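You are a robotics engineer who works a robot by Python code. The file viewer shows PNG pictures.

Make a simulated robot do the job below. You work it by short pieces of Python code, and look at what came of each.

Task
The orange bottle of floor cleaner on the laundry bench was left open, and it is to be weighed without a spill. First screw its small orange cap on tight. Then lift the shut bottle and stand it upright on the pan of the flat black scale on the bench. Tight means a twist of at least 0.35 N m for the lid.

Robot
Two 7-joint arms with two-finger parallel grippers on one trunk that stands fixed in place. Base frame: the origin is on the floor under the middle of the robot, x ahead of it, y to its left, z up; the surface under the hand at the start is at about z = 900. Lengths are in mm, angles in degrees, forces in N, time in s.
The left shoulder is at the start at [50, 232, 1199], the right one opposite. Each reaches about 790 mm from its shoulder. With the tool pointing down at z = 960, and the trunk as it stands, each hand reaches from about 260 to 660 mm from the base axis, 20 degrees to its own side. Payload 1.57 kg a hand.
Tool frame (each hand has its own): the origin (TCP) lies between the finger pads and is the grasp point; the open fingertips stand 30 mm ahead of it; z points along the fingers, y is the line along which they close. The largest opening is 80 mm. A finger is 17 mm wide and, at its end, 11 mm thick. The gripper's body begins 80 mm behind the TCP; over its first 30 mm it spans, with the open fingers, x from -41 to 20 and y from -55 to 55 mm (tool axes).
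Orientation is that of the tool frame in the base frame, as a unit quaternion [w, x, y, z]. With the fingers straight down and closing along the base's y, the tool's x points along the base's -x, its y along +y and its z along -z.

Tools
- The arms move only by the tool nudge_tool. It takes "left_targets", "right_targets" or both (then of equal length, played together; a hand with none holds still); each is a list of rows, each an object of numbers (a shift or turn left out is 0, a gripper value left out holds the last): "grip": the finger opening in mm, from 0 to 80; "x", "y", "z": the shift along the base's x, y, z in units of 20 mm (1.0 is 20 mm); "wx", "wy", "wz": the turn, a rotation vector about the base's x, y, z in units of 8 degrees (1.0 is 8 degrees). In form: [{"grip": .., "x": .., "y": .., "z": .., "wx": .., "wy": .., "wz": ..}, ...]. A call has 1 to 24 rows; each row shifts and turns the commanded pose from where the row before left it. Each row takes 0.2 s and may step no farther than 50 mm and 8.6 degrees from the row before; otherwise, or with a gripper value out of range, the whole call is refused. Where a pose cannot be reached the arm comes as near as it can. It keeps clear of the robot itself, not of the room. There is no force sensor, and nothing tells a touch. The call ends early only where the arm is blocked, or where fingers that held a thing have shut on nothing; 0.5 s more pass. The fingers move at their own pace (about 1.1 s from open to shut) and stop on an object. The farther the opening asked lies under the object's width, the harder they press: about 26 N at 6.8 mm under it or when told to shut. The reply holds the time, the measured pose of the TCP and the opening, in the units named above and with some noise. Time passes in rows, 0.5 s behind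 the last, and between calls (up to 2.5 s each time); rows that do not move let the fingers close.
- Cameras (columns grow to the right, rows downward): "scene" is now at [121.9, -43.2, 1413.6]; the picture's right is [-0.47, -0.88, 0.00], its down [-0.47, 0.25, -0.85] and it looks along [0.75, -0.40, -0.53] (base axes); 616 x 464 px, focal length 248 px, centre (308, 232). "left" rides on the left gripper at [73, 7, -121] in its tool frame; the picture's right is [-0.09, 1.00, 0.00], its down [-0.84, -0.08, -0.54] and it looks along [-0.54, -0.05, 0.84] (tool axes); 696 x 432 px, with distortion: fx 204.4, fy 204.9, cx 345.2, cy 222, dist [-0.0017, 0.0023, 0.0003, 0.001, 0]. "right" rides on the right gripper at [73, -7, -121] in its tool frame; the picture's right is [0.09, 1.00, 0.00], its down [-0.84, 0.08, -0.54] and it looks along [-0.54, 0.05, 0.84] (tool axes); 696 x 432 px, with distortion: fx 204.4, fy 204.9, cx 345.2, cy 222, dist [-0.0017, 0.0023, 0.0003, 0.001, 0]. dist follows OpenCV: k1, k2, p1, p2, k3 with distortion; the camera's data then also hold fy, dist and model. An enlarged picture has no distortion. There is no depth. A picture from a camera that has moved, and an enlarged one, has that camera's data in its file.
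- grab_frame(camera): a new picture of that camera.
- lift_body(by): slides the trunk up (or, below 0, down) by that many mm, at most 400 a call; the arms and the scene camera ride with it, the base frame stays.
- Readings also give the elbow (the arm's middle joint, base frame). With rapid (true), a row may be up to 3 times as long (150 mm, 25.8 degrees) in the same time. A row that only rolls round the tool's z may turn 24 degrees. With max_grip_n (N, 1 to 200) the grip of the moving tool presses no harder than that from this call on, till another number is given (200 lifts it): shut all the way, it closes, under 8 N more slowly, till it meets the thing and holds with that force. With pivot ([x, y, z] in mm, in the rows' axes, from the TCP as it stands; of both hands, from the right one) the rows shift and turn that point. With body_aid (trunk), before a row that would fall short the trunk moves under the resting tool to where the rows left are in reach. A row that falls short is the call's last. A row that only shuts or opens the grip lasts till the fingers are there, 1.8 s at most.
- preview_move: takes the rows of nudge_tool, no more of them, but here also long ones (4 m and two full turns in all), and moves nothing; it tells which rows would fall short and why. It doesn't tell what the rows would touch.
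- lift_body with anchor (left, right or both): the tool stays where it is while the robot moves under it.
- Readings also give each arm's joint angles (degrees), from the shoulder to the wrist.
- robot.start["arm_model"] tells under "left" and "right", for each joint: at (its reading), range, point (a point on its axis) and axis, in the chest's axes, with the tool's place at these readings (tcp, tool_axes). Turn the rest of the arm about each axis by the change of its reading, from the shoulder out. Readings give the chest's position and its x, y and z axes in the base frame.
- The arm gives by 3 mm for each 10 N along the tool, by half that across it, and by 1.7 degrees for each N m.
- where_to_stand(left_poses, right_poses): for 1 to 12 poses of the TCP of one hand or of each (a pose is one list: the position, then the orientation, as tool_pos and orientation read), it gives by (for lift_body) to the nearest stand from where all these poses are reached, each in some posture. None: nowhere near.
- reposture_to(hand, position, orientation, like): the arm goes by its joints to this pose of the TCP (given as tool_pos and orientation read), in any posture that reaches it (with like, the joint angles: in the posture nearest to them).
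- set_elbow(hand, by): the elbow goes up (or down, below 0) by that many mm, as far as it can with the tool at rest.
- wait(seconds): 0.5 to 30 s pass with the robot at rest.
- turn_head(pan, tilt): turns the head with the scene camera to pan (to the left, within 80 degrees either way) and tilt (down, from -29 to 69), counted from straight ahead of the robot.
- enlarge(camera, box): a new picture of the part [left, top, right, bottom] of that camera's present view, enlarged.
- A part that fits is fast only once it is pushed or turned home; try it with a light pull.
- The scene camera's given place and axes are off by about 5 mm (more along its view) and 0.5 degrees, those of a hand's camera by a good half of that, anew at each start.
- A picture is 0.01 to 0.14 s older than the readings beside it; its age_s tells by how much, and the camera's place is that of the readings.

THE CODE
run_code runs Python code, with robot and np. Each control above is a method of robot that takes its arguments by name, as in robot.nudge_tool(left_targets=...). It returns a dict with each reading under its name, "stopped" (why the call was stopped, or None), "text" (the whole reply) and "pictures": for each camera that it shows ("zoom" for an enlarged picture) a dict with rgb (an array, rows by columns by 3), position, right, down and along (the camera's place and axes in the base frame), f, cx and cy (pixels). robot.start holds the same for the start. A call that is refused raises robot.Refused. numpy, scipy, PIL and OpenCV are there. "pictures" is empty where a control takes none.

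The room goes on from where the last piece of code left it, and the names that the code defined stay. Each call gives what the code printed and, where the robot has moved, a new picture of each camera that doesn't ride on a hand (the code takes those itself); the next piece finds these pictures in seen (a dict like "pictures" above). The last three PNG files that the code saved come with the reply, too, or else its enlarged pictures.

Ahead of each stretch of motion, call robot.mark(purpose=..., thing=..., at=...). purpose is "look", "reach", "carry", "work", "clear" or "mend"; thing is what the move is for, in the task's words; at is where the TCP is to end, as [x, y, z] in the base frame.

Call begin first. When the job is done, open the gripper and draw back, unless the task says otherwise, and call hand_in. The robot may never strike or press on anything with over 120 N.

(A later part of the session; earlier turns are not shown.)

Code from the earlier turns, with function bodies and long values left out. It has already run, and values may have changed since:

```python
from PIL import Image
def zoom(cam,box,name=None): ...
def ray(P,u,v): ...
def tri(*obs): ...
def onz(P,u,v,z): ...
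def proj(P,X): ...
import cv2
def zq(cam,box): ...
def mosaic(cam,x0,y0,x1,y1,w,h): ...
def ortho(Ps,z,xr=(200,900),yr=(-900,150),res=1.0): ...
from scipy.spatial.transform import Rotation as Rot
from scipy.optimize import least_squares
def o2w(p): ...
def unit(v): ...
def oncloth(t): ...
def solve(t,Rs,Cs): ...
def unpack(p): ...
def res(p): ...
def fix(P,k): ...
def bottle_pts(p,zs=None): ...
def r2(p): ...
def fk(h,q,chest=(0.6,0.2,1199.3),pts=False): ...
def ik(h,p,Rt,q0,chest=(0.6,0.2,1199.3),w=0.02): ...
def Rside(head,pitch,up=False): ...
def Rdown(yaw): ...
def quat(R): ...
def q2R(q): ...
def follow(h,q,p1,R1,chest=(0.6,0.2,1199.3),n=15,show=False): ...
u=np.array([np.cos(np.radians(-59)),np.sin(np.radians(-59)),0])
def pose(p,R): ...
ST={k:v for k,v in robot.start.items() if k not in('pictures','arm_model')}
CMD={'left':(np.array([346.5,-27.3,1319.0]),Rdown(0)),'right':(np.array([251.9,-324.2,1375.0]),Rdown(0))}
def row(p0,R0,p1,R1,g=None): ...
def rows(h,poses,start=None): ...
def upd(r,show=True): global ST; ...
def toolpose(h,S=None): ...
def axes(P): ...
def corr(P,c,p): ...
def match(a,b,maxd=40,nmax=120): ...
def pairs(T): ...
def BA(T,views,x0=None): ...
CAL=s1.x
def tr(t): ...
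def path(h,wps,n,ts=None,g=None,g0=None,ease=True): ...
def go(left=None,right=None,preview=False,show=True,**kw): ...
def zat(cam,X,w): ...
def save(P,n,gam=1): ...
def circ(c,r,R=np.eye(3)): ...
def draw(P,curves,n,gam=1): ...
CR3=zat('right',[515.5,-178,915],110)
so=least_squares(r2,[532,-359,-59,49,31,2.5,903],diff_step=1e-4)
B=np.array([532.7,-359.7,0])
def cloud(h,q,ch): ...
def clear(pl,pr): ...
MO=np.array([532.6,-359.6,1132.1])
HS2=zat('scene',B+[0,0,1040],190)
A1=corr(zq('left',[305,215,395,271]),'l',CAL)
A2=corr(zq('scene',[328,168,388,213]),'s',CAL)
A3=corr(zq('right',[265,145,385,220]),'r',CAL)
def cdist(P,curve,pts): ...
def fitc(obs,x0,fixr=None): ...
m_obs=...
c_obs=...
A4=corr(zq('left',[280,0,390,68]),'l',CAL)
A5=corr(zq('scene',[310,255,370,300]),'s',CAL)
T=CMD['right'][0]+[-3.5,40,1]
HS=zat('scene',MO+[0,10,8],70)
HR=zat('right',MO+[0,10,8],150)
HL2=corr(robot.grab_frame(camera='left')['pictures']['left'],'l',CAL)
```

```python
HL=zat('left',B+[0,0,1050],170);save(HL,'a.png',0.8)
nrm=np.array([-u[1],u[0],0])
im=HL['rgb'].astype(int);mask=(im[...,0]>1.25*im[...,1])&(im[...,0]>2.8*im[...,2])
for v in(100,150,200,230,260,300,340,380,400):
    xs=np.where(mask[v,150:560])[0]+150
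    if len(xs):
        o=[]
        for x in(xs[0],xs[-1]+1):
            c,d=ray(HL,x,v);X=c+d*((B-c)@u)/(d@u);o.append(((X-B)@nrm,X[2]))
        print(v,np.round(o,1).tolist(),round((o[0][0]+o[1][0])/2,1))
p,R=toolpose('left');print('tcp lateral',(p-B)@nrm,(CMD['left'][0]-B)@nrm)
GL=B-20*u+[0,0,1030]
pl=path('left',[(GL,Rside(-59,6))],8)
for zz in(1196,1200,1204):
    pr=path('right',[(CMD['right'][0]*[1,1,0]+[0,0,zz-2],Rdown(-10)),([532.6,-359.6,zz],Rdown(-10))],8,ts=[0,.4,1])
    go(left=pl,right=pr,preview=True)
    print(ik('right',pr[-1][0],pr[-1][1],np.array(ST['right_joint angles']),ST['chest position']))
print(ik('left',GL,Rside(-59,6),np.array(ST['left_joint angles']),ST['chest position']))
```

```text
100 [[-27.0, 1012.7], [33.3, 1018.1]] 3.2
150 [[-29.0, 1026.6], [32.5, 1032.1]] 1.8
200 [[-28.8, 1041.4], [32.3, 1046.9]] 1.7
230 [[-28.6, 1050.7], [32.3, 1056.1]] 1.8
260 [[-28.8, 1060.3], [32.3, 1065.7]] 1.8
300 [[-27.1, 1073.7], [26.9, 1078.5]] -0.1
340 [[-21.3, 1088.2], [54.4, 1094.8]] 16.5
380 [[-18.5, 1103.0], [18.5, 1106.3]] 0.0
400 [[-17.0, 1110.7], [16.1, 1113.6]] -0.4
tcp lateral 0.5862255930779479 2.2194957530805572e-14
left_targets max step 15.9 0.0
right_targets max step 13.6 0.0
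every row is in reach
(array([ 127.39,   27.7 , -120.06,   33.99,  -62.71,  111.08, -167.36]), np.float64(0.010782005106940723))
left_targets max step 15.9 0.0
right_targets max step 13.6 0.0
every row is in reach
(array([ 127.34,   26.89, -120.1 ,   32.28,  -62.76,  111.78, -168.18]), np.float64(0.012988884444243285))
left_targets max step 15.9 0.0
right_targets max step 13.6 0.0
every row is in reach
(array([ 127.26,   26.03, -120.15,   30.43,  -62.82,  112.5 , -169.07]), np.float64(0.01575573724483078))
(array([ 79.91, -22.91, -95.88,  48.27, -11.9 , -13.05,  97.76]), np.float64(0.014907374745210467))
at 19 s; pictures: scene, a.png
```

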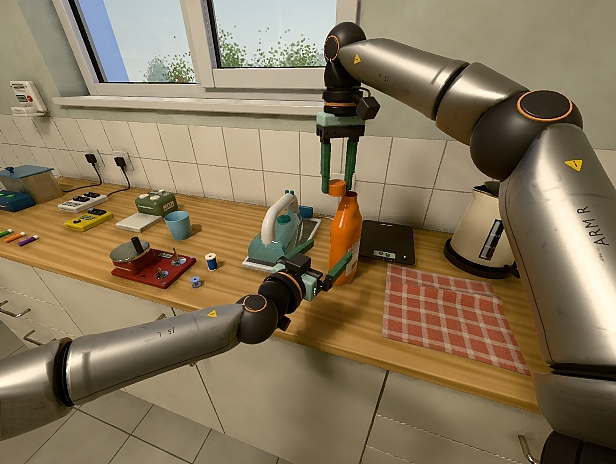

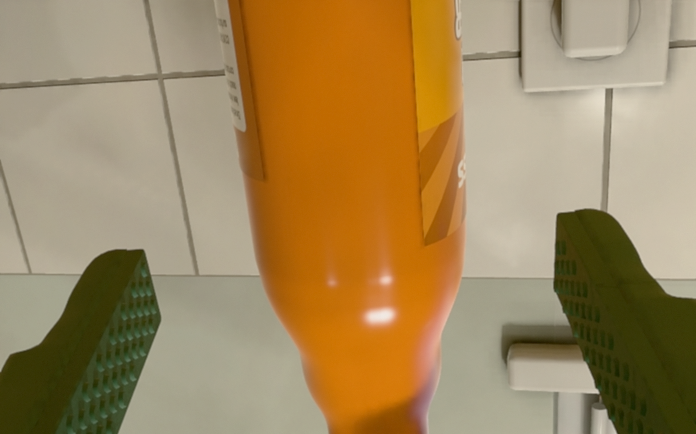

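```python
GL=B-20.5*u+1.0*nrm+[0,0,1030]
robot.mark(purpose='reach',thing='orange bottle of floor cleaner',at=[float(v) for v in GL])
pl=path('left',[(GL,Rside(-59,6))],8)
pr=path('right',[(CMD['right'][0]*[1,1,0]+[0,0,1196],Rdown(-10)),([532.6,-359.6,1198],Rdown(-10))],8,ts=[0,.4,1])
go(left=pl,right=pr)
p,R=toolpose('left')
if ST['stopped'] is None and np.linalg.norm(p-GL)<4 and abs((p-GL)@nrm)<2:
    go(left=[(GL,Rside(-59,6),0)])
HS=zat('scene',MO+[0,0,22],70);draw(HS,[circ(MO,17),circ(MO+[0,0,31],19.7)],'a.png')
HR=zat('right',MO+[0,0,15],130);draw(HR,[circ(MO,17),circ(MO+[0,0,31],19.7)],'b.png',0.8)
HS2=zat('scene',B+[0,0,1040],190);draw(HS2,bottle_pts(so.x,[901,1055]),'c.png')
```

```text
clock: 21.7
left_tool_pos: [523.9, -343.0, 1028.3]
left_orientation: [0.581, 0.366, 0.648, -0.33]
left_grip_width: 80.0
left_joint angles: [79.1, -23.1, -94.8, 47.5, -11.1, -12.5, 95.5]
left_elbow: [308.1, 97.9, 1089.8]
right_tool_pos: [532.2, -361.7, 1198.2]
right_orientation: [0.0, 0.087, 0.996, -0.002]
right_grip_width: 38.7
right_joint angles: [127.4, 27.8, -119.2, 33.8, -63.7, 111.5, -167.6]
right_elbow: [265.2, -354.2, 1293.0]
left joints allow a turn about the tool's z of: [290.0, -120.0]
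right joints allow a turn about the tool's z of: [340.0, 0.0]
trunk travel left (down, up): [-308.0, 135.0]
chest position: [-0.3, -0.3, 1139.7]
chest axes: [[1.0, 0.0, 0.0], [0.0, 1.0, 0.0], [0.0, 0.0, 1.0]]
head pan, tilt: [-27.8, 31.8]
left err [ 0.9  -1.39 -1.7 ] [ 0.07  0.2  -0.04]
right err [-0.4 -2.1  0.2] [-0.23  0.02  0.02]
clock: 22.8
left_tool_pos: [523.5, -342.8, 1027.9]
left_orientation: [0.581, 0.366, 0.647, -0.33]
left_grip_width: 61.4
left_joint angles: [79.2, -23.0, -94.9, 47.9, -10.8, -12.5, 95.5]
left_elbow: [307.3, 99.8, 1091.4]
right_tool_pos: [532.0, -361.8, 1198.4]
right_orientation: [0.0, 0.087, 0.996, -0.002]
right_grip_width: 38.7
right_joint angles: [127.4, 27.8, -119.2, 33.8, -63.7, 111.5, -167.6]
right_elbow: [265.2, -354.2, 1293.0]
left joints allow a turn about the tool's z of: [290.0, -120.0]
trunk travel left (down, up): [-308.0, 135.0]
chest position: [-0.4, -0.2, 1139.7]
chest axes: [[1.0, 0.0, 0.0002], [0.0, 1.0, -0.0001], [-0.0002, 0.0001, 1.0]]
head pan, tilt: [-27.8, 31.8]
left err [ 0.5  -1.19 -2.1 ] [ 0.03  0.13 -0.08]
at 23 s; pictures: scene, a.png, b.png, c.png
```

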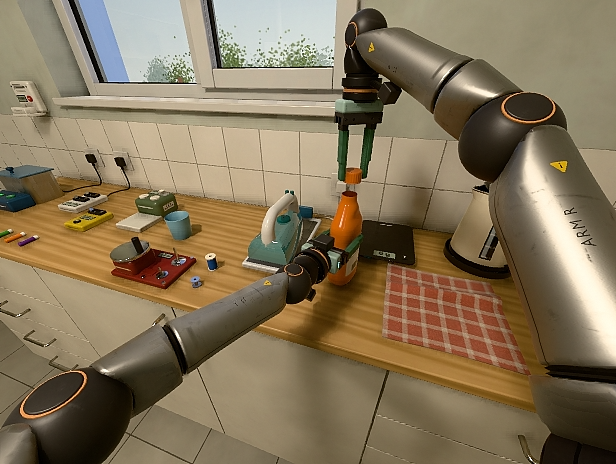

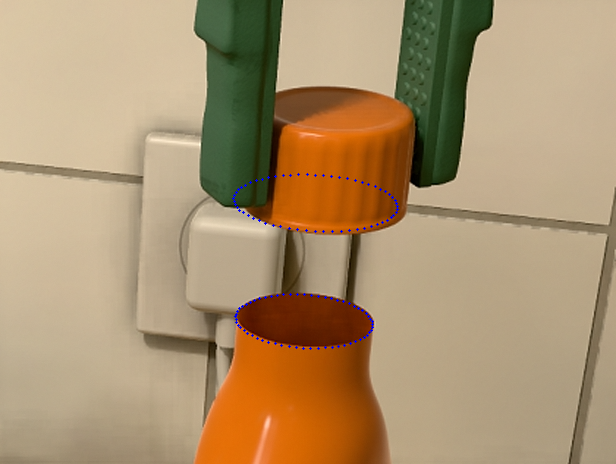

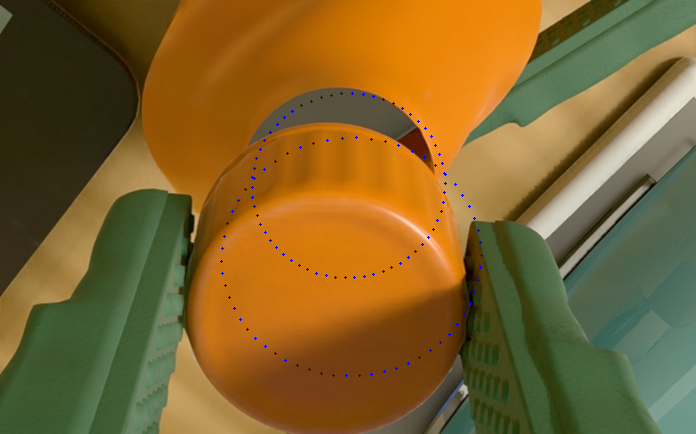

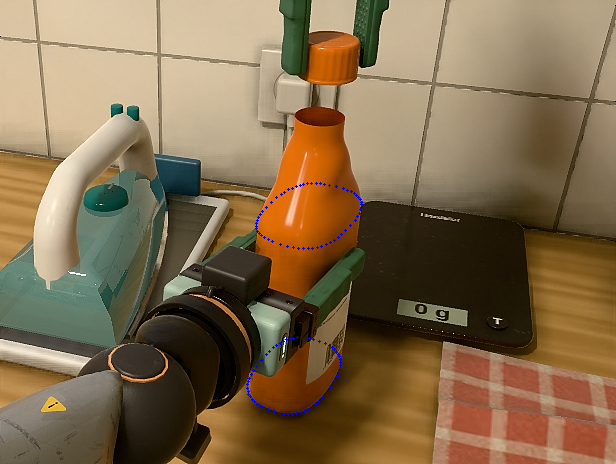

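```python
def warp_to(Pa,Pb):
    # image of Pa in Pb's pixel grid (same physical camera)
    s=Pb['f']/Pa['f'];Mx=np.array([[s,0,Pb['cx']-s*Pa['cx']],[0,s,Pb['cy']-s*Pa['cy']]])
    return cv2.warpAffine(Pa['rgb'],Mx,Pb['rgb'].shape[1::-1])
w=warp_to(CR3,HR);e=cv2.Canny(cv2.GaussianBlur(w,(0,0),1.2),25,60)>0
im=HR['rgb'].copy();im[e]=(0,0,255);Image.fromarray(im).save('a.png')
def orange(P):
    im=cv2.GaussianBlur(P['rgb'].astype(np.float32),(0,0),.8);return (im[...,0]-im[...,2])/(im.sum(2)+10)
from scipy.ndimage import map_coordinates
def edges(P,curve,sel,rad=14,F=None):
    F=orange(P) if F is None else F
    uv=proj(P,curve);c=uv.mean(0);tn=np.roll(uv,-1,0)-np.roll(uv,1,0);out=[]
    for q,t in zip(uv,tn):
        n=unit([t[1],-t[0]]);n*=np.sign(n@(q-c))
        if not sel(q,n):continue
        s=np.arange(-rad,rad,.25);pts=q+s[:,None]*n;g=abs(np.gradient(map_coordinates(F,[pts[:,1]-.5,pts[:,0]-.5],order=1)))
        g=np.convolve(g,np.ones(5),'same');out.append(pts[g.argmax()])
    return np.array(out)
capg=MO+[-1,-2.6,30.5]
mS=edges(HS,circ(MO,17),lambda q,n:n[1]<0.05,6);mR=edges(HR,circ(MO+[-.9,-.8,0],17),lambda q,n:n[1]<-.55 and q[0]<400,6)
cS=edges(HS,circ(capg,19.7),lambda q,n:n[1]>0.1 and q[0]>262,6);cR=edges(HR,circ(MO+[-2.6,-3.3,31],19.7),lambda q,n:n[1]<-.85 and q[0]<395,8)
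def fit2(obs,c,r):
    s=least_squares(lambda p:np.concatenate([cdist(P,circ([p[0],p[1],p[2]],r),pts) for P,pts in obs]),c,loss='soft_l1');return s.x,np.abs(s.fun).mean()
print(fit2([(HS,mS),(HR,mR)],MO,17),fit2([(HS,cS),(HR,cR)],capg,19.8))
for n,P,E in(('b',HS,(mS,cS)),('c',HR,(mR,cR))):
    im=P['rgb'].copy()
    for q in np.vstack(E):cv2.circle(im,(int(q[0]),int(q[1])),1,(0,0,255),-1)
    Image.fromarray(im).save(n+'.png')
```

```text
(array([ 531.82, -360.17, 1132.34]), np.float64(1.9905432738269078)) (array([ 530.49, -361.54, 1162.85]), np.float64(1.571000716564532))
at 23 s; pictures: a.png, b.png, c.png
```

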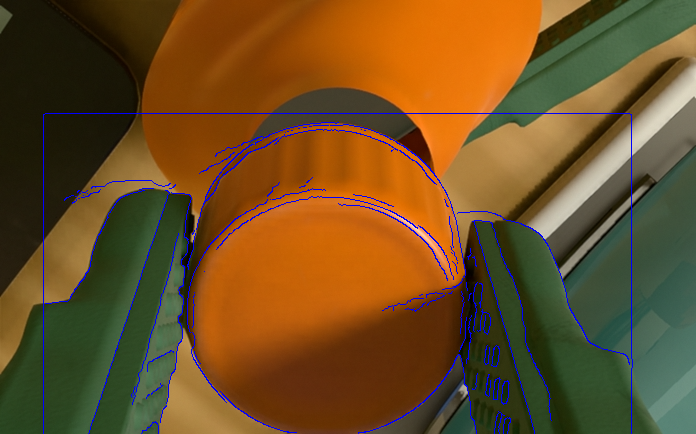

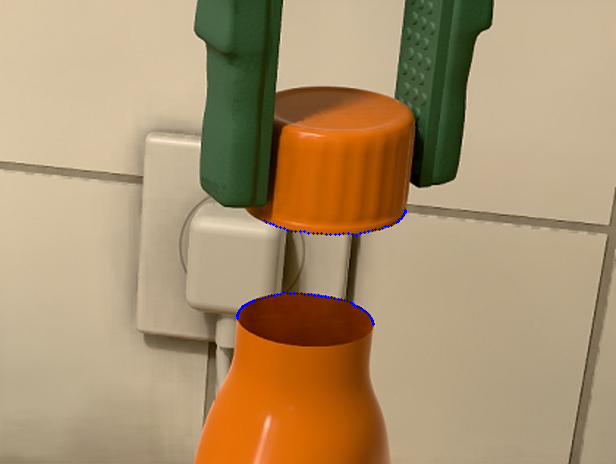

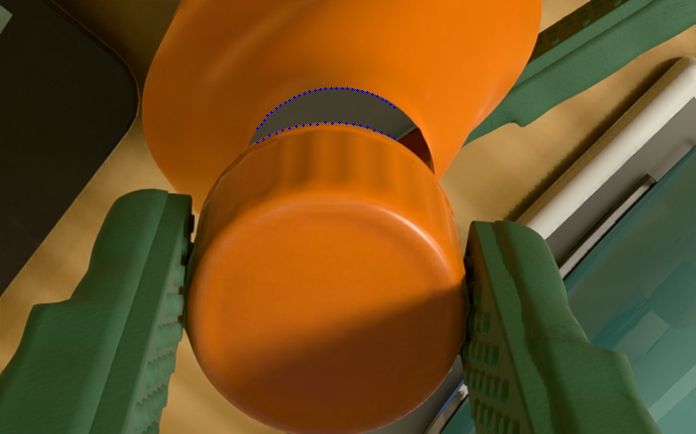

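```python
T=CMD['right'][0]+[1.1,1.8,-10]
robot.mark(purpose='carry',thing='small orange cap',at=[float(T[0]),float(T[1]),1170])
go(right=path('right',[(T,Rdown(-10))],3))
def look():
    global HS,HR
    p,R=toolpose('right');zc=p[2]-35.6
    HS=zat('scene',MO+[0,0,18],56);draw(HS,[circ(MO,17),circ([MO[0],MO[1],zc],19.7)],'a.png')
    HR=zat('right',MO+[0,0,15],130);draw(HR,[circ(MO,17),circ([MO[0],MO[1],zc],19.7)],'b.png',0.8)
look()
```

```text
clock: 23.8
left_tool_pos: [523.6, -342.8, 1027.8]
left_orientation: [0.581, 0.366, 0.647, -0.331]
left_grip_width: 61.4
left_joint angles: [79.2, -23.0, -94.9, 47.8, -10.9, -12.5, 95.4]
left_elbow: [307.3, 99.8, 1091.4]
right_tool_pos: [532.7, -359.4, 1188.5]
right_orientation: [0.0, 0.087, 0.996, -0.002]
right_grip_width: 38.7
right_joint angles: [127.1, 29.3, -119.0, 37.4, -63.7, 109.9, -165.7]
right_elbow: [266.4, -360.8, 1292.6]
right joints allow a turn about the tool's z of: [340.0, 0.0]
trunk travel left (down, up): [-308.0, 135.0]
chest position: [-0.5, -0.2, 1139.7]
chest axes: [[1.0, 0.0, 0.0002], [0.0, 1.0, -0.0001], [-0.0002, 0.0001, 1.0]]
head pan, tilt: [-27.8, 31.8]
right err [-1.  -1.6  0.5] [-0.23  0.02  0.02]
at 24 s; pictures: scene, a.png, b.png
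```

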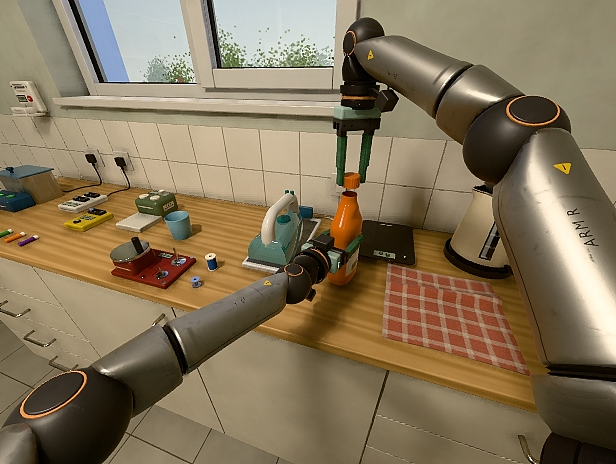

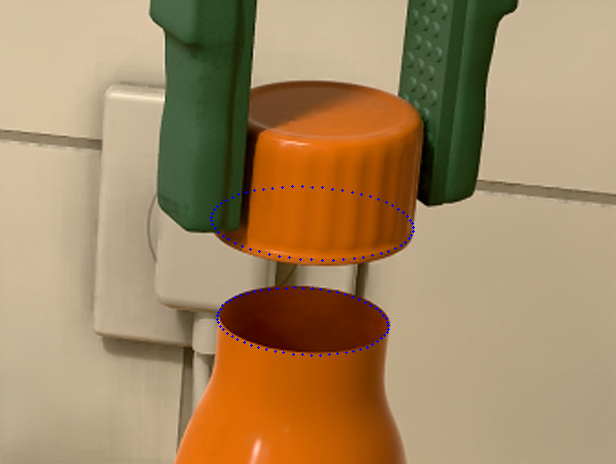

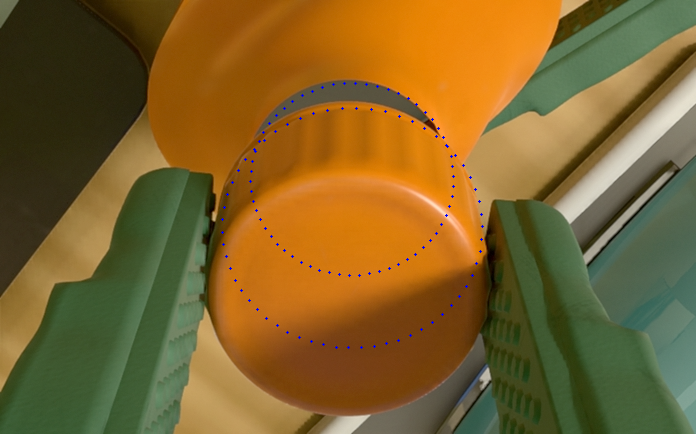

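```python
def brief():
    p,R=toolpose('right');pl_,Rl=toolpose('left')
    print(ST['clock'],'R',p,ST['right_grip_width'],ST['right_joint angles'],'L',pl_,ST['left_grip_width'],np.degrees(Rot.from_matrix(Rl@CMD['left'][1].T).as_rotvec()),ST['chest position'],ST['chest axes'][2])
T=CMD['right'][0]+[0.3,0,-14]
go(right=path('right',[(T,Rdown(-10))],5),show=False);brief();look()
```

```text
right err [-1.3  0.1  8.8] [-0.74 -0.63  0.02]
24.8 R [ 532.7 -357.7 1182.8] 38.7 [127.4, 30.8, -118.7, 40.9, -64.1, 108.3, -163.9] L [ 523.5 -342.8 1027.8] 61.4 [ 0.1   0.1  -0.16] [-0.7, 0.5, 1140.1] [-0.0012, 0.0006, 1.0]
at 25 s; pictures: scene, a.png, b.png
```

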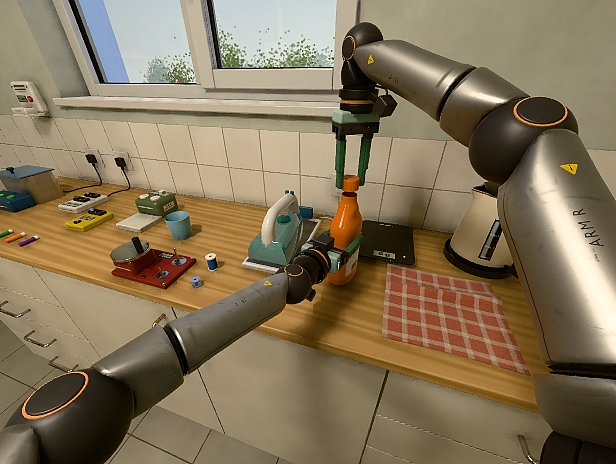

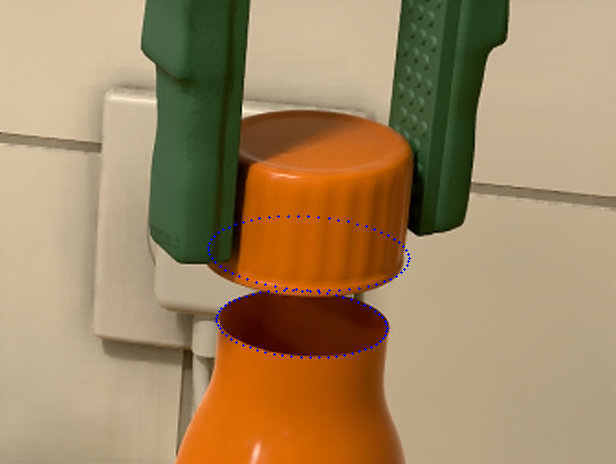

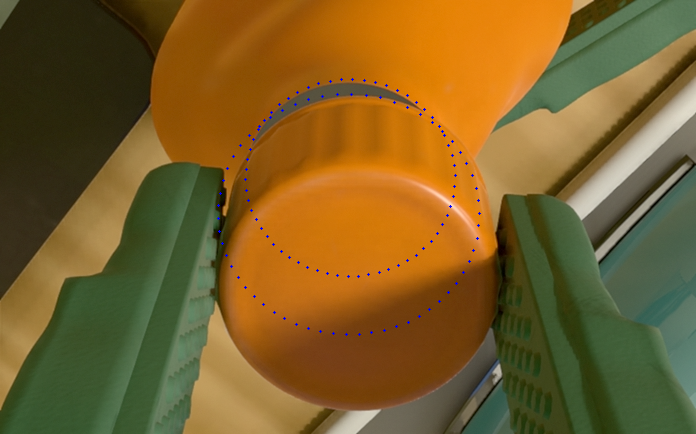

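```python
def multi(cam,X,w,n=4):
    Ps=[zat(cam,X,w) for i in range(n)];P=dict(Ps[0]);P['rgb']=np.mean([q['rgb'] for q in Ps if q['cx']==P['cx'] and q['cy']==P['cy']],0).astype(np.uint8);return P
DS=multi('scene',MO+[0,0,12],36);DR=multi('right',MO+[-8,0,8],66)
save(DS,'a.png');save(DR,'b.png',.8)
print(DS['f'],DR['f'])
```

```text
3963.3 2155.8
at 25 s; pictures: a.png, b.png
```

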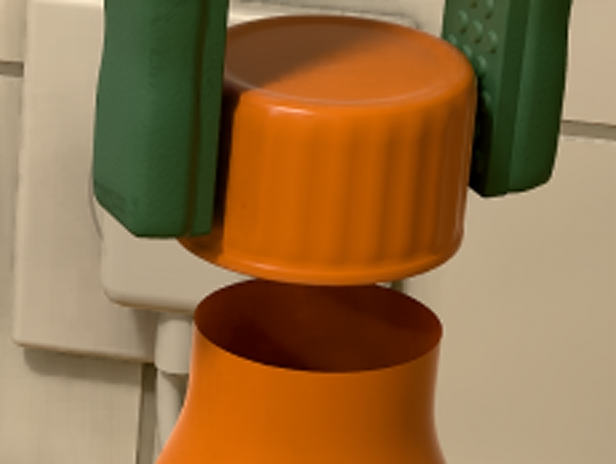

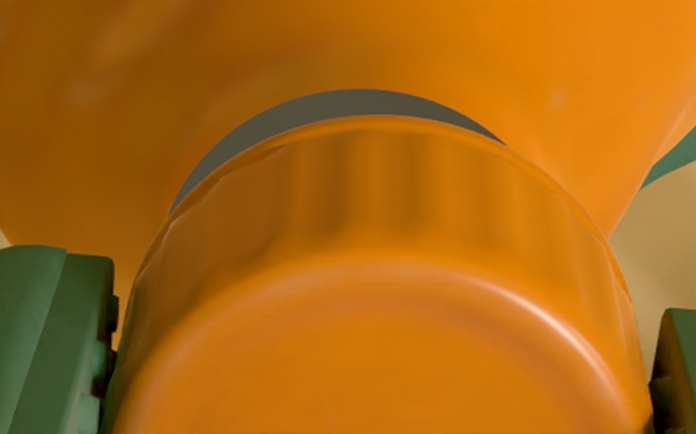

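```python
def red(P): return cv2.GaussianBlur(P['rgb'].astype(np.float32),(0,0),1.2)[...,0]
def grn(P): return cv2.GaussianBlur(P['rgb'].astype(np.float32),(0,0),1.2)[...,1]
mS=edges(DS,circ(MO,17),lambda q,n:n[1]>0 or q[0]<238 or q[0]>400,6,grn(DS))
cS=edges(DS,circ([532.3,-359.3,1146.7],19.7),lambda q,n:n[1]>0.15 and q[0]>185 and not 235<q[0]<275 and not 355<q[0]<395,6,grn(DS))
R_=red(DR);mR=[];cR=[]
for x in range(185,485,6):
    g=np.gradient(R_[:,x]);a=g[60:215].argmin()+60;b=g[a:a+40].argmax()+a;mR.append((x+.5,a+.5));cR.append((x+.5,b+.5))
mR=np.array(mR);cR=np.array(cR+[(560,181),(600,226),(622,266),(140,265)])
def fitxy(P,pts,z,r=None):
    s=least_squares(lambda p:np.array(cdist(P,circ([532+p[0],-359+p[1],z],r or p[2]),pts)),[0.1,0.1,18.],loss='soft_l1',diff_step=None,x_scale=1);return (s.x+[532,-359,0]).round(2),np.abs(s.fun).mean().round(2)
def plane_fit(P,pts,z):
    X=np.array([ (lambda o,d:o+d*(z-o[2])/d[2])(*ray(P,*q))[:2] for q in pts]);c0=X.mean(0)
    s=least_squares(lambda p:np.linalg.norm(X-p[:2],axis=1)-p[2],[532,-359,18],loss='soft_l1',f_scale=.15);return s.x,np.abs(s.fun).mean().round(2)
for z in(1131.5,1132,1132.5):print('mouth',z,plane_fit(DS,mS,z),plane_fit(DR,mR,z))
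for z in(1146,1146.5,1147,1147.5):print('cap',z,plane_fit(DS,cS,z),plane_fit(DR,cR,z))
```

```text
mouth 1131.5 (array([ 534.2 , -361.36,   17.08]), np.float64(0.05)) (array([ 533.45, -359.73,   17.16]), np.float64(0.02))
mouth 1132 (array([ 533.26, -360.63,   17.04]), np.float64(0.05)) (array([ 533.24, -359.71,   17.11]), np.float64(0.02))
mouth 1132.5 (array([ 532.31, -359.9 ,   17.  ]), np.float64(0.05)) (array([ 533.03, -359.68,   17.06]), np.float64(0.02))
cap 1146 (array([ 533.04, -358.88,   19.42]), np.float64(0.1)) (array([ 533.73, -358.08,   20.06]), np.float64(0.02))
cap 1146.5 (array([ 532.04, -358.1 ,   19.38]), np.float64(0.1)) (array([ 533.5 , -358.05,   20.  ]), np.float64(0.02))
cap 1147 (array([ 531.03, -357.33,   19.33]), np.float64(0.1)) (array([ 533.27, -358.03,   19.93]), np.float64(0.02))
cap 1147.5 (array([ 530.02, -356.55,   19.28]), np.float64(0.1)) (array([ 533.04, -358.01,   19.87]), np.float64(0.02))
at 25 s; pictures: none, as the robot has not moved
```

```python
c=CMD['right'][0].copy();R=Rdown(-10)
go(right=[(c+[0,0,6],R,None),(c+[0,-.6,7.5],R,None),(c+[0,-1.3,7],R,None),(c+[0,-1.4,5],R,None)],show=False);brief();look()
```

```text
right err [-1.4  1.3  4.2] [-0.27 -0.44  0.13]
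25.9 R [ 532.6 -357.9 1183.2] 38.7 [127.2, 30.6, -118.5, 40.1, -64.0, 108.7, -164.3] L [ 523.4 -343.  1027.8] 61.4 [0.06 0.02 0.02] [-0.3, 0.5, 1140.0] [-0.0007, 0.0006, 1.0]
at 26 s; pictures: scene, a.png, b.png
```

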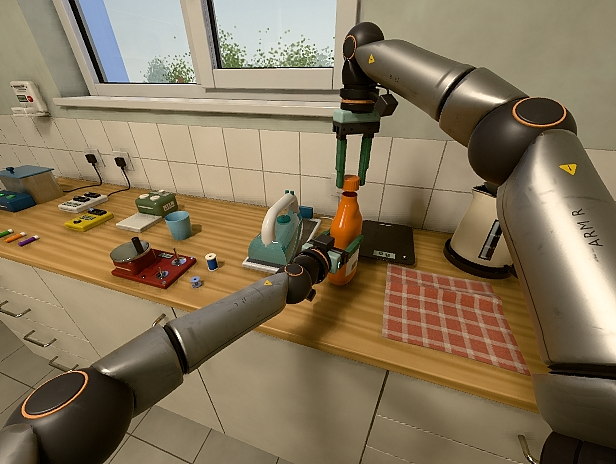

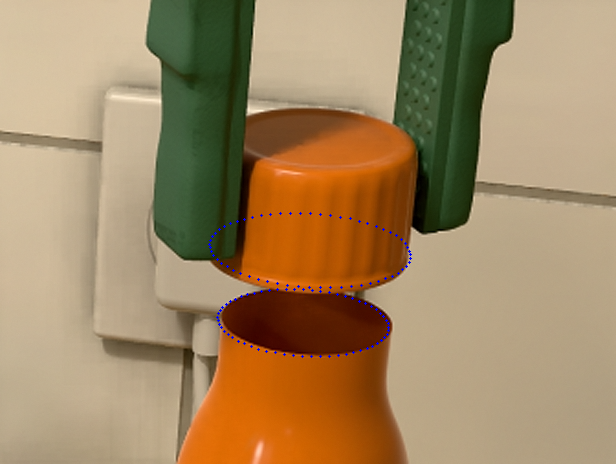

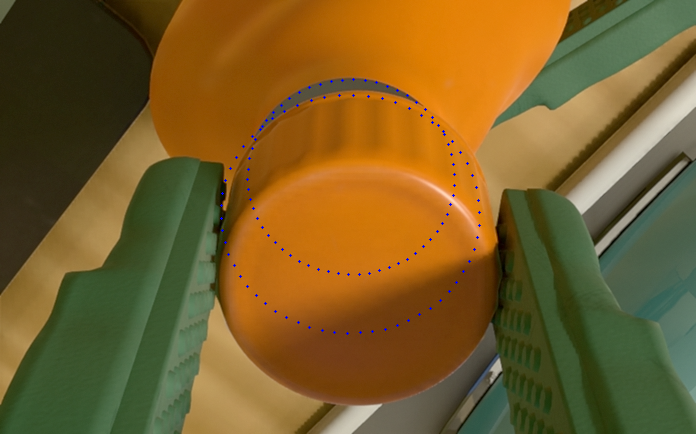

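```python
robot.mark(purpose='mend',thing='small orange cap',at=[533,-359.6,1170])
c=CMD['right'][0].copy()
go(right=[(c+[0,0,3],R,None),(c+[0,0,5.3],R,None)],show=False);brief()
def measure(off=(0,0)):
    global DS,DR
    p,_=toolpose('right');zc=p[2]-36.4
    DS=multi('scene',MO+[0,0,12],36);DR=multi('right',MO+[-8,0,8],66)
    mS=edges(DS,circ(MO,17),lambda q,n:n[1]>-0.2,8,grn(DS))
    cS=edges(DS,circ([p[0]+off[0],p[1]-.4+off[1],zc],19.5),lambda q,n:n[1]>0.15 and q[0]>190 and not 235<q[0]<275 and not 355<q[0]<395,8,grn(DS))
    R_=red(DR);mR=[];cR=[]
    for x in range(150,560,4):
        if R_[40:260,x].min()<115:
            g=np.gradient(R_[:,x]);a=g[40:260].argmin()+40;b=g[a:a+60].argmax()+a
            if b-a>4 and DR['rgb'][(a+b)//2,x,2]>35:mR.append((x+.5,a+.5));cR.append((x+.5,b+.5))
    def pf(P,pts,z,r):
        X=np.array([(lambda o,d:o+d*(z-o[2])/d[2])(*ray(P,*q))[:2] for q in pts])
        return least_squares(lambda p:np.linalg.norm(X-p,axis=1)-r,[532,-359],loss='soft_l1',f_scale=.15).x
    a,b,c_,d=pf(DS,mS,1132.4,17.03),pf(DS,cS,zc,19.5),pf(DR,mR,1132.4,17.05),pf(DR,cR,zc,19.6)
    print('scene mouth',a,'cap',b,'d',b-a,'lateral',(b-a)@[.61,.79]);print('hand mouth',c_,'cap',d,'d',d-c_)
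    for n,P,E in(('a',DS,(mS,cS)),('b',DR,(mR,cR))):
        im=P['rgb'].copy()
        for q in np.vstack(E):cv2.circle(im,(int(q[0]),int(q[1])),1,(0,0,255),-1)
        Image.fromarray(im).save(n+'.png')
measure()
```

```text
right err [-0.7 -0.7 -0.3] [-0.12 -0.1   0.02]
26.6 R [ 533.3 -359.9 1184. ] 38.7 [126.9, 30.0, -118.5, 38.4, -64.1, 109.5, -165.2] L [ 523.8 -342.9 1027.8] 61.4 [-0.01  0.06 -0.04] [-1.2, 0.6, 1140.0] [-0.0001, 0.0, 1.0]
scene mouth [ 533.18 -360.31] cap [ 533.06 -360.77] d [-0.12 -0.46] lateral -0.43703765860576993
hand mouth [ 532.89 -360.62] cap [ 532.98 -361.48] d [ 0.09 -0.86]
at 27 s; pictures: scene, a.png, b.png
```

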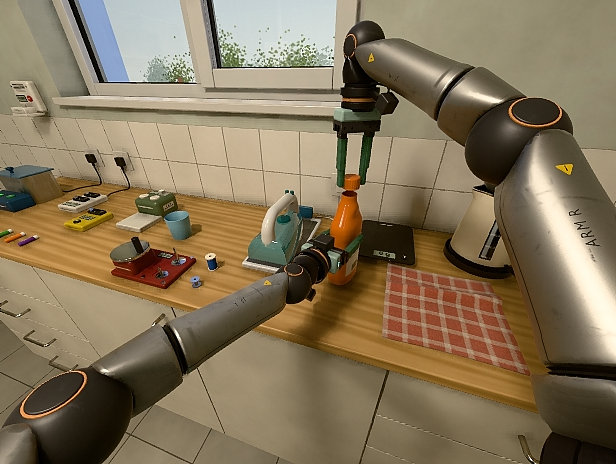

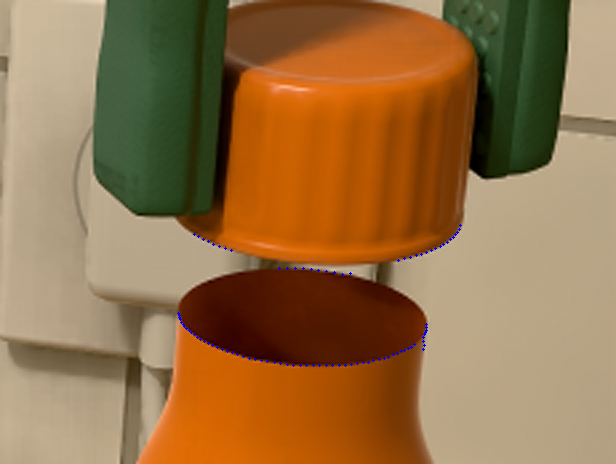

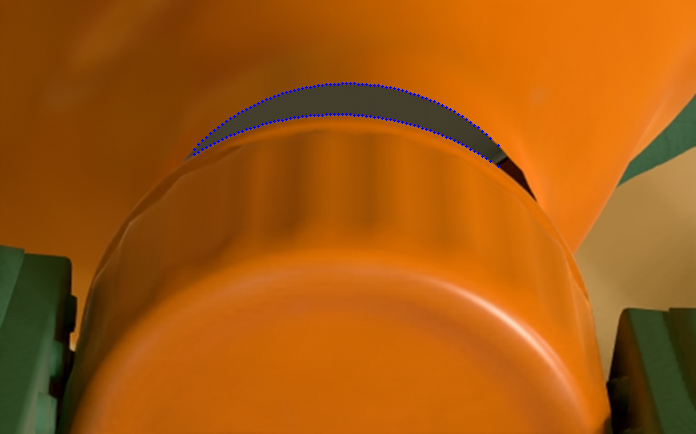

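```python
robot.mark(purpose='carry',thing='small orange cap',at=[533,-359.6,1170])
c=CMD['right'][0].copy()
go(right=[(c+[0,.5,-.5],R,None),(c+[0,.5,-2.5],R,None),(c+[0,.5,-5],R,None)],show=False);brief();measure()
```

```text
right err [-1.2  0.6 -0.5] [-0.12 -0.1   0.13]
27.7 R [ 532.8 -358.1 1178.8] 38.7 [126.8, 30.7, -118.4, 40.1, -64.1, 108.7, -164.3] L [ 523.8 -343.  1027.8] 61.4 [ 0.03  0.13 -0.08] [-1.2, 0.6, 1140.2] [-0.0001, 0.0, 1.0]
scene mouth [ 532.89 -360.14] cap [ 534.2  -360.56] d [ 1.31 -0.43] lateral 0.46540848893132986
hand mouth [ 532.37 -360.48] cap [ 532.66 -360.44] d [0.29 0.04]
at 28 s; pictures: scene, a.png, b.png
```

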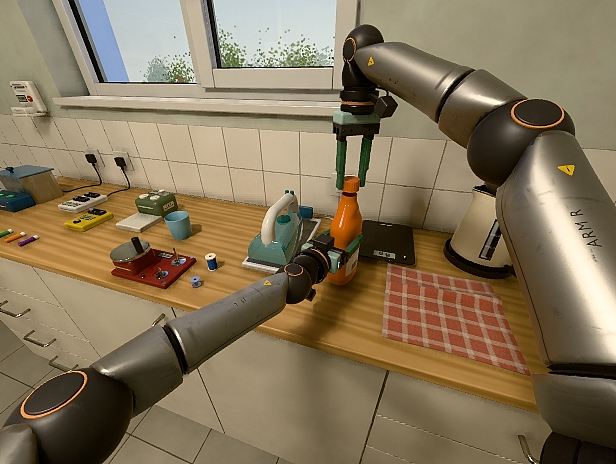

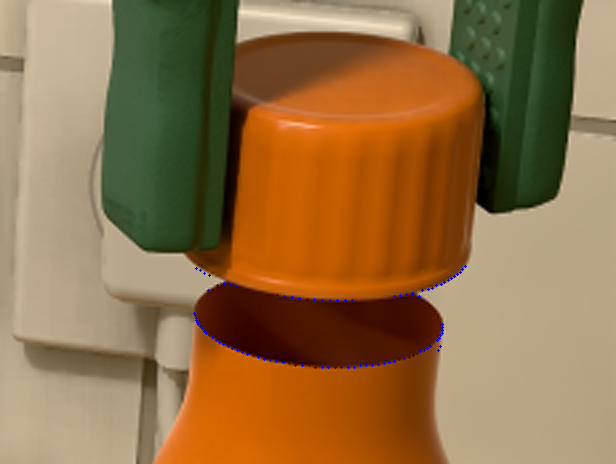

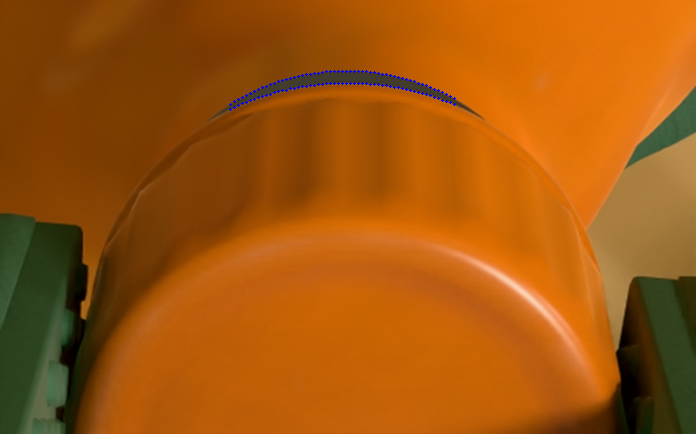

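```python
c=CMD['right'][0].copy()
go(right=path('right',[(c+[0,-.4,-10],R)],4),show=False);brief();look()
```

```text
right err [ 0.7 -1.4  1.4] [-0.12 -0.1   0.13]
28.7 R [ 534.7 -360.5 1170.7] 38.7 [126.3, 31.9, -118.3, 42.4, -64.3, 107.4, -163.3] L [ 524.  -343.  1027.9] 61.4 [ 0.03  0.13 -0.08] [-1.3, 0.6, 1140.2] [-0.0002, 0.0, 1.0]
at 29 s; pictures: scene, a.png, b.png
```

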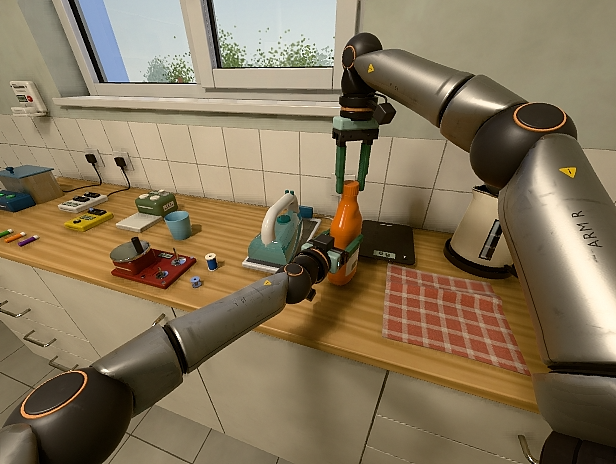

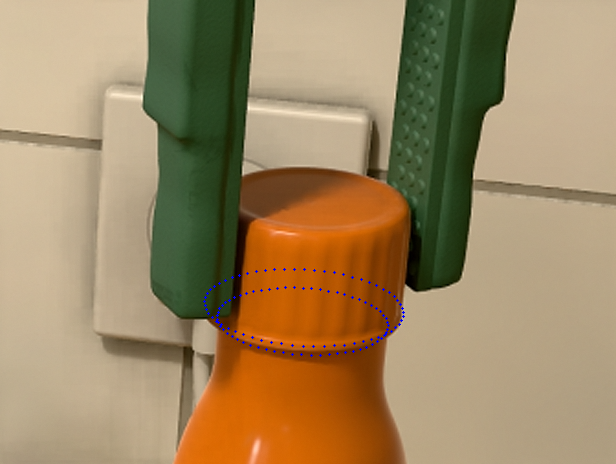

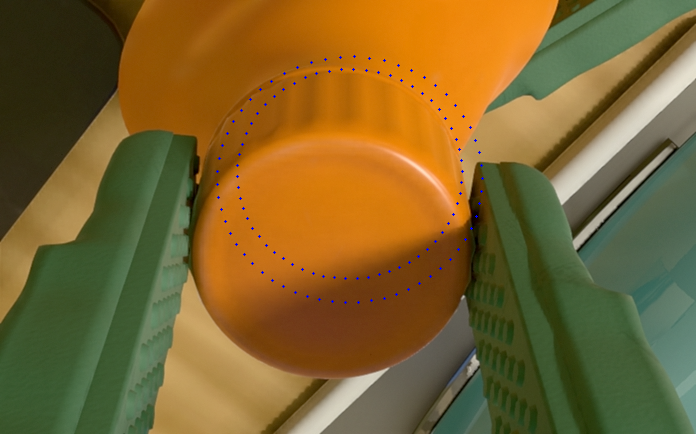

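```python
c=CMD['right'][0].copy()
S0=multi('scene',MO+[0,0,8],40)
go(right=[(c+[0,0,-1.7],R,None),(c+[0,0,-3.3],R,None)],show=False);brief()
S1=multi('scene',MO+[0,0,8],40)
draw(S0,[circ([533,-360.2,1133],19.5)],'a.png');draw(S1,[circ([533,-360.2,1133],19.5)],'b.png')
```

```text
right err [-0.7  0.5 -0.6] [-0.11  0.01  0.13]
29.4 R [ 533.3 -358.6 1165.4] 38.7 [126.3, 32.6, -118.3, 43.7, -64.3, 106.9, -162.7] L [ 524.8 -342.5 1027.5] 61.4 [ 0.07  0.2  -0.04] [-1.2, 0.6, 1140.2] [-0.0001, 0.0, 1.0]
at 29 s; pictures: scene, a.png, b.png
```

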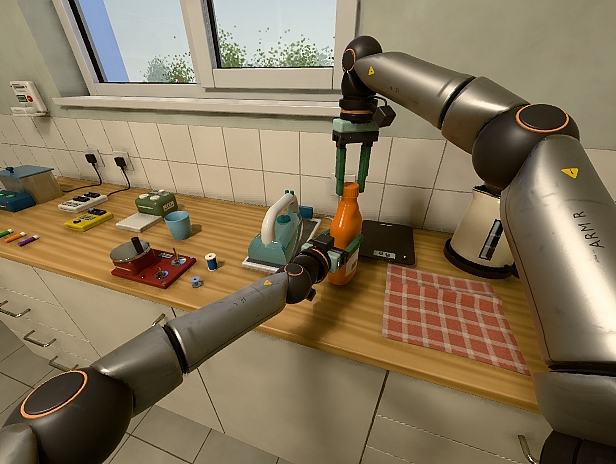

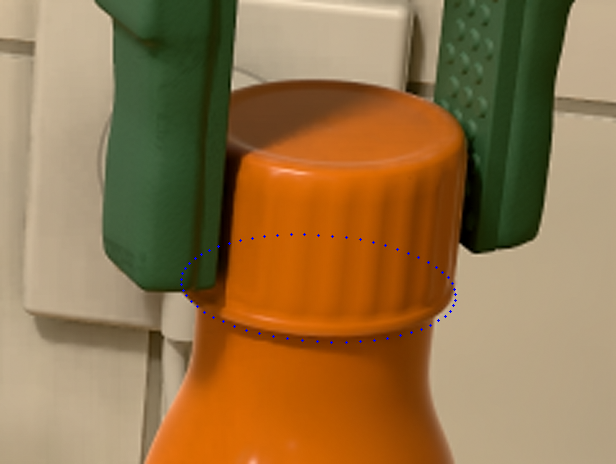

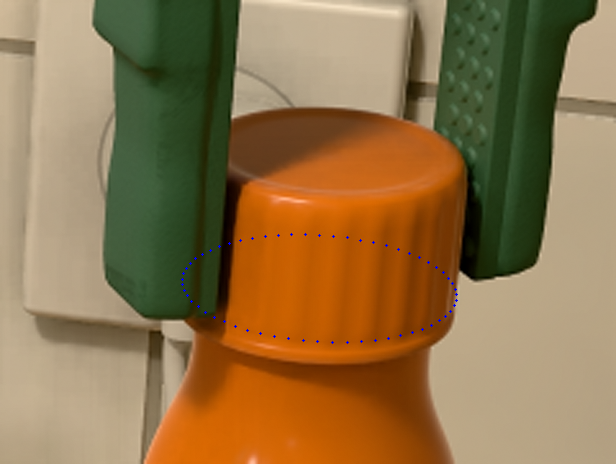

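```python
c=CMD['right'][0].copy()
go(right=[(c+[0,0,-1.7],R,None),(c+[0,0,-3.3],R,None)],show=False);brief()
S2=multi('scene',MO+[0,0,8],40)
draw(S2,[circ([533,-360.2,1133],19.5)],'a.png')
```

```text
right err [-0.6  0.3  3.1] [-0.26 -0.32  0.02]
30.2 R [ 533.4 -358.8 1165.8] 38.7 [126.5, 33.0, -118.2, 44.6, -64.4, 106.6, -162.2] L [ 524.5 -342.4 1027.3] 61.4 [-0.05 -0.01 -0.09] [-1.4, 0.7, 1140.3] [-0.0004, 0.0002, 1.0]
at 30 s; pictures: scene, a.png
```

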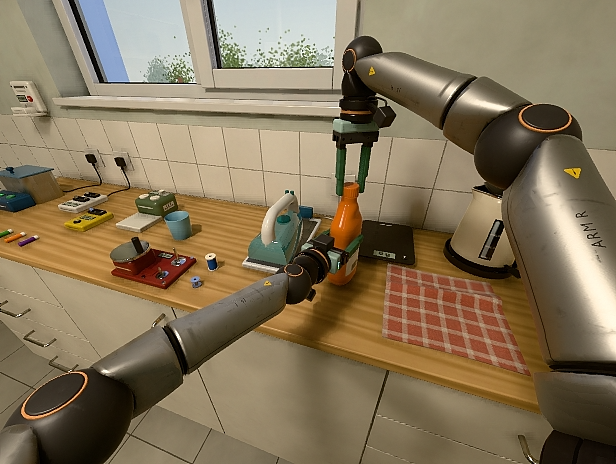

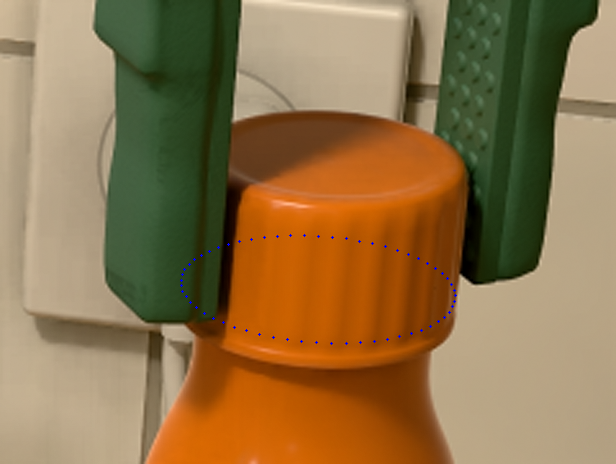

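```python
robot.mark(purpose='work',thing='small orange cap',at=[533.4,-359,1163])
YAW=-10
def capview():
    Ps=[zq('right',[304,168,388,220]) for i in range(3)];P=dict(Ps[0]);P['rgb']=np.mean([q['rgb'] for q in Ps],0).astype(np.uint8);return P
def leftview(): return zq('left',[230,110,470,260])
CV0=capview();LV0=leftview();LOG=[(YAW,dict(ST),CV0,LV0,S2)]
def turn(steps,preview=False):
    global YAW
    c=CMD['right'][0].copy();ys=YAW-np.cumsum(steps)
    r=go(right=[(c,Rdown(y),None) for y in ys],preview=preview,show=False)
    if preview:return
    YAW=ys[-1];brief()
    a,b,s_=capview(),leftview(),multi('scene',MO+[0,0,8],40);LOG.append((YAW,dict(ST),a,b,s_))
    Image.fromarray(np.hstack([LOG[-2][2]['rgb'],a['rgb']])).save('a.png');Image.fromarray(np.hstack([LV0['rgb'],b['rgb']])).save('b.png');draw(s_,[circ([533,-360.2,1133],19.5)],'c.png')
turn([15]*22,preview=True)
turn([8,12]+[16]*9+[10,6])
```

```text
right_targets max step 0.0 15.0
every row is in reach
right err [-0.3 -1.7  0.1] [ 0.21 -0.25 -0.21]
33.1 R [ 533.7 -360.8 1162.8] 38.7 [130.4, 30.7, -131.1, 44.2, -54.1, 102.7, 15.5] L [ 522.7 -341.7 1028.2] 61.4 [ 0.3  -0.2  -0.17] [-0.8, -0.1, 1138.9] [-0.0002, 0.0002, 1.0]
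at 33 s; pictures: scene, a.png, b.png, c.png
```

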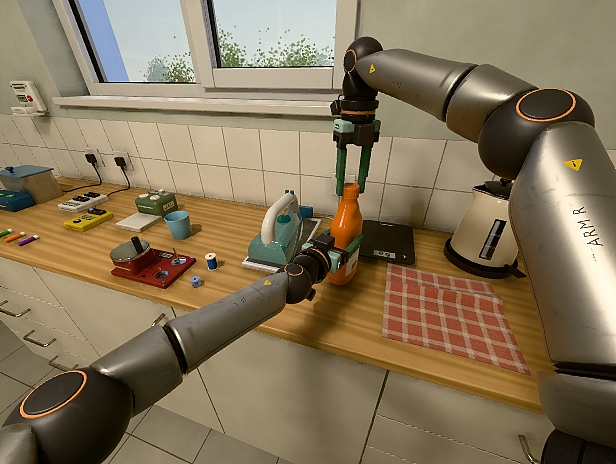

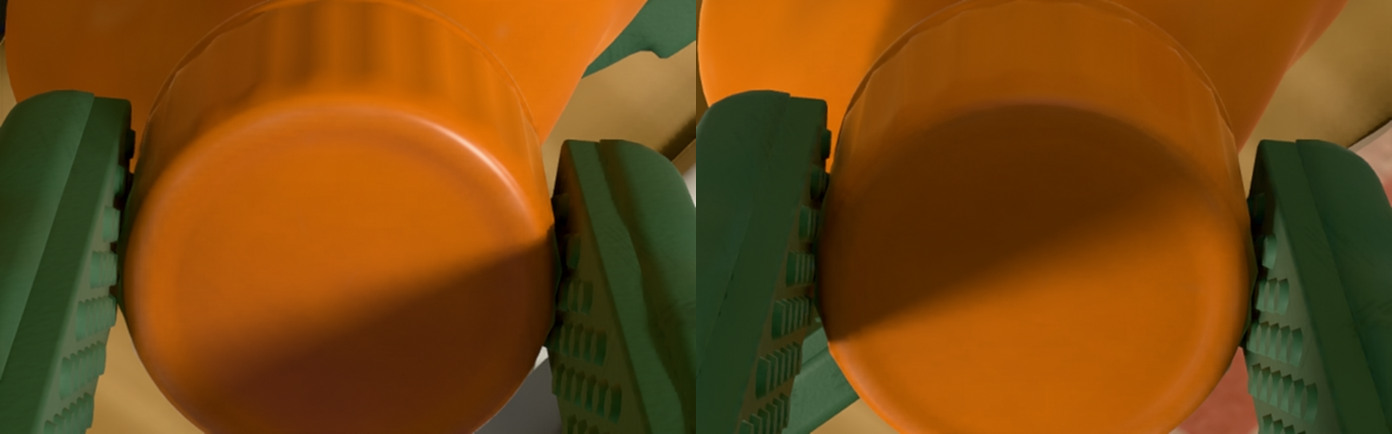

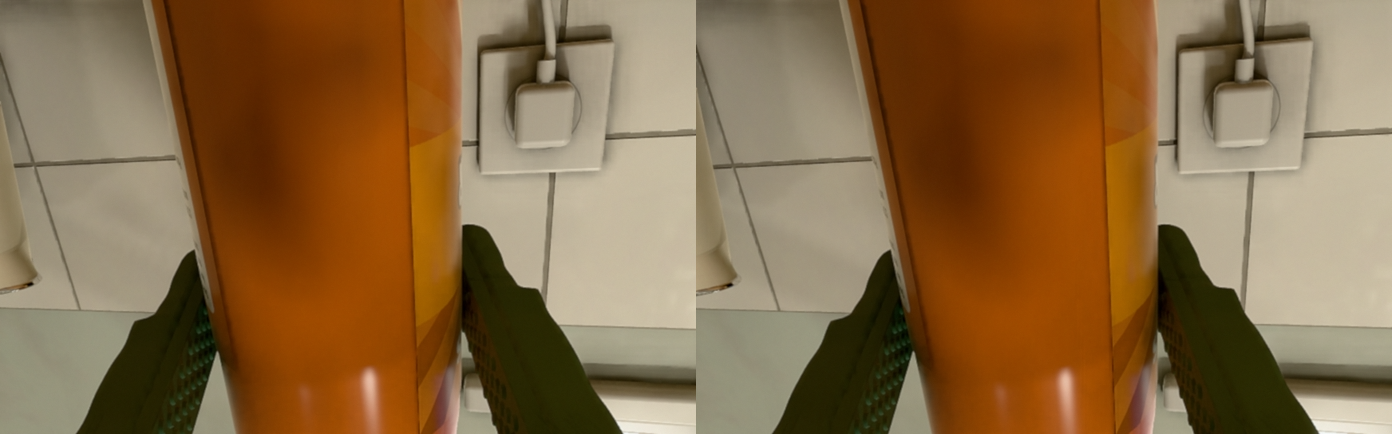

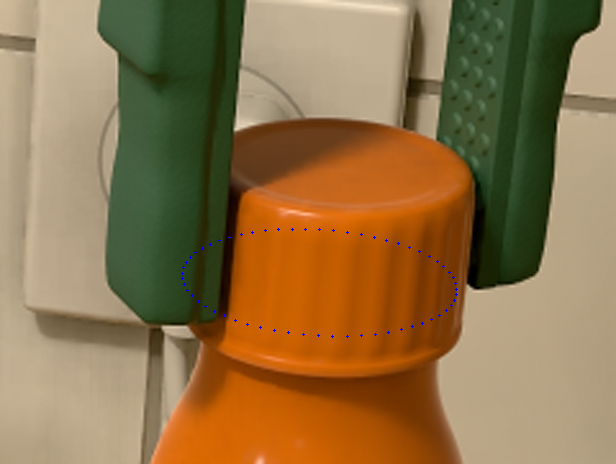

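```python
def turn(steps,dz=0):
    global YAW
    c=CMD['right'][0]+[0,0,dz];ys=YAW-np.cumsum(steps)
    r=go(right=[(c,Rdown(y),None) for y in ys],show=False)
    YAW=ys[-1];brief();print(ST['right_orientation'],YAW)
    a,b,s_=capview(),leftview(),multi('scene',MO+[0,0,8],40);LOG.append((YAW,dict(ST),a,b,s_))
    Image.fromarray(np.hstack([LOG[-2][2]['rgb'],a['rgb']])).save('a.png');Image.fromarray(np.hstack([LV0['rgb'],b['rgb']])).save('b.png');draw(s_,[circ([533,-360.2,1133],19.5)],'c.png')
turn([8,14,16,16,16,12,8],-0.8)
```

```text
right err [ 0.4 -0.7 -0.1] [-0.24  0.1   1.08]
34.8 R [ 534.4 -359.8 1161.8] 38.7 [129.4, 30.9, -128.7, 44.1, -56.2, 103.4, 104.6] L [ 523.5 -342.1 1029.2] 61.4 [ 0.02  0.35 -0.87] [-0.8, -0.6, 1139.7] [-0.0002, 0.0001, 1.0]
[-0.002, -0.65, 0.76, -0.001] -280
at 35 s; pictures: scene, a.png, b.png, c.png
```

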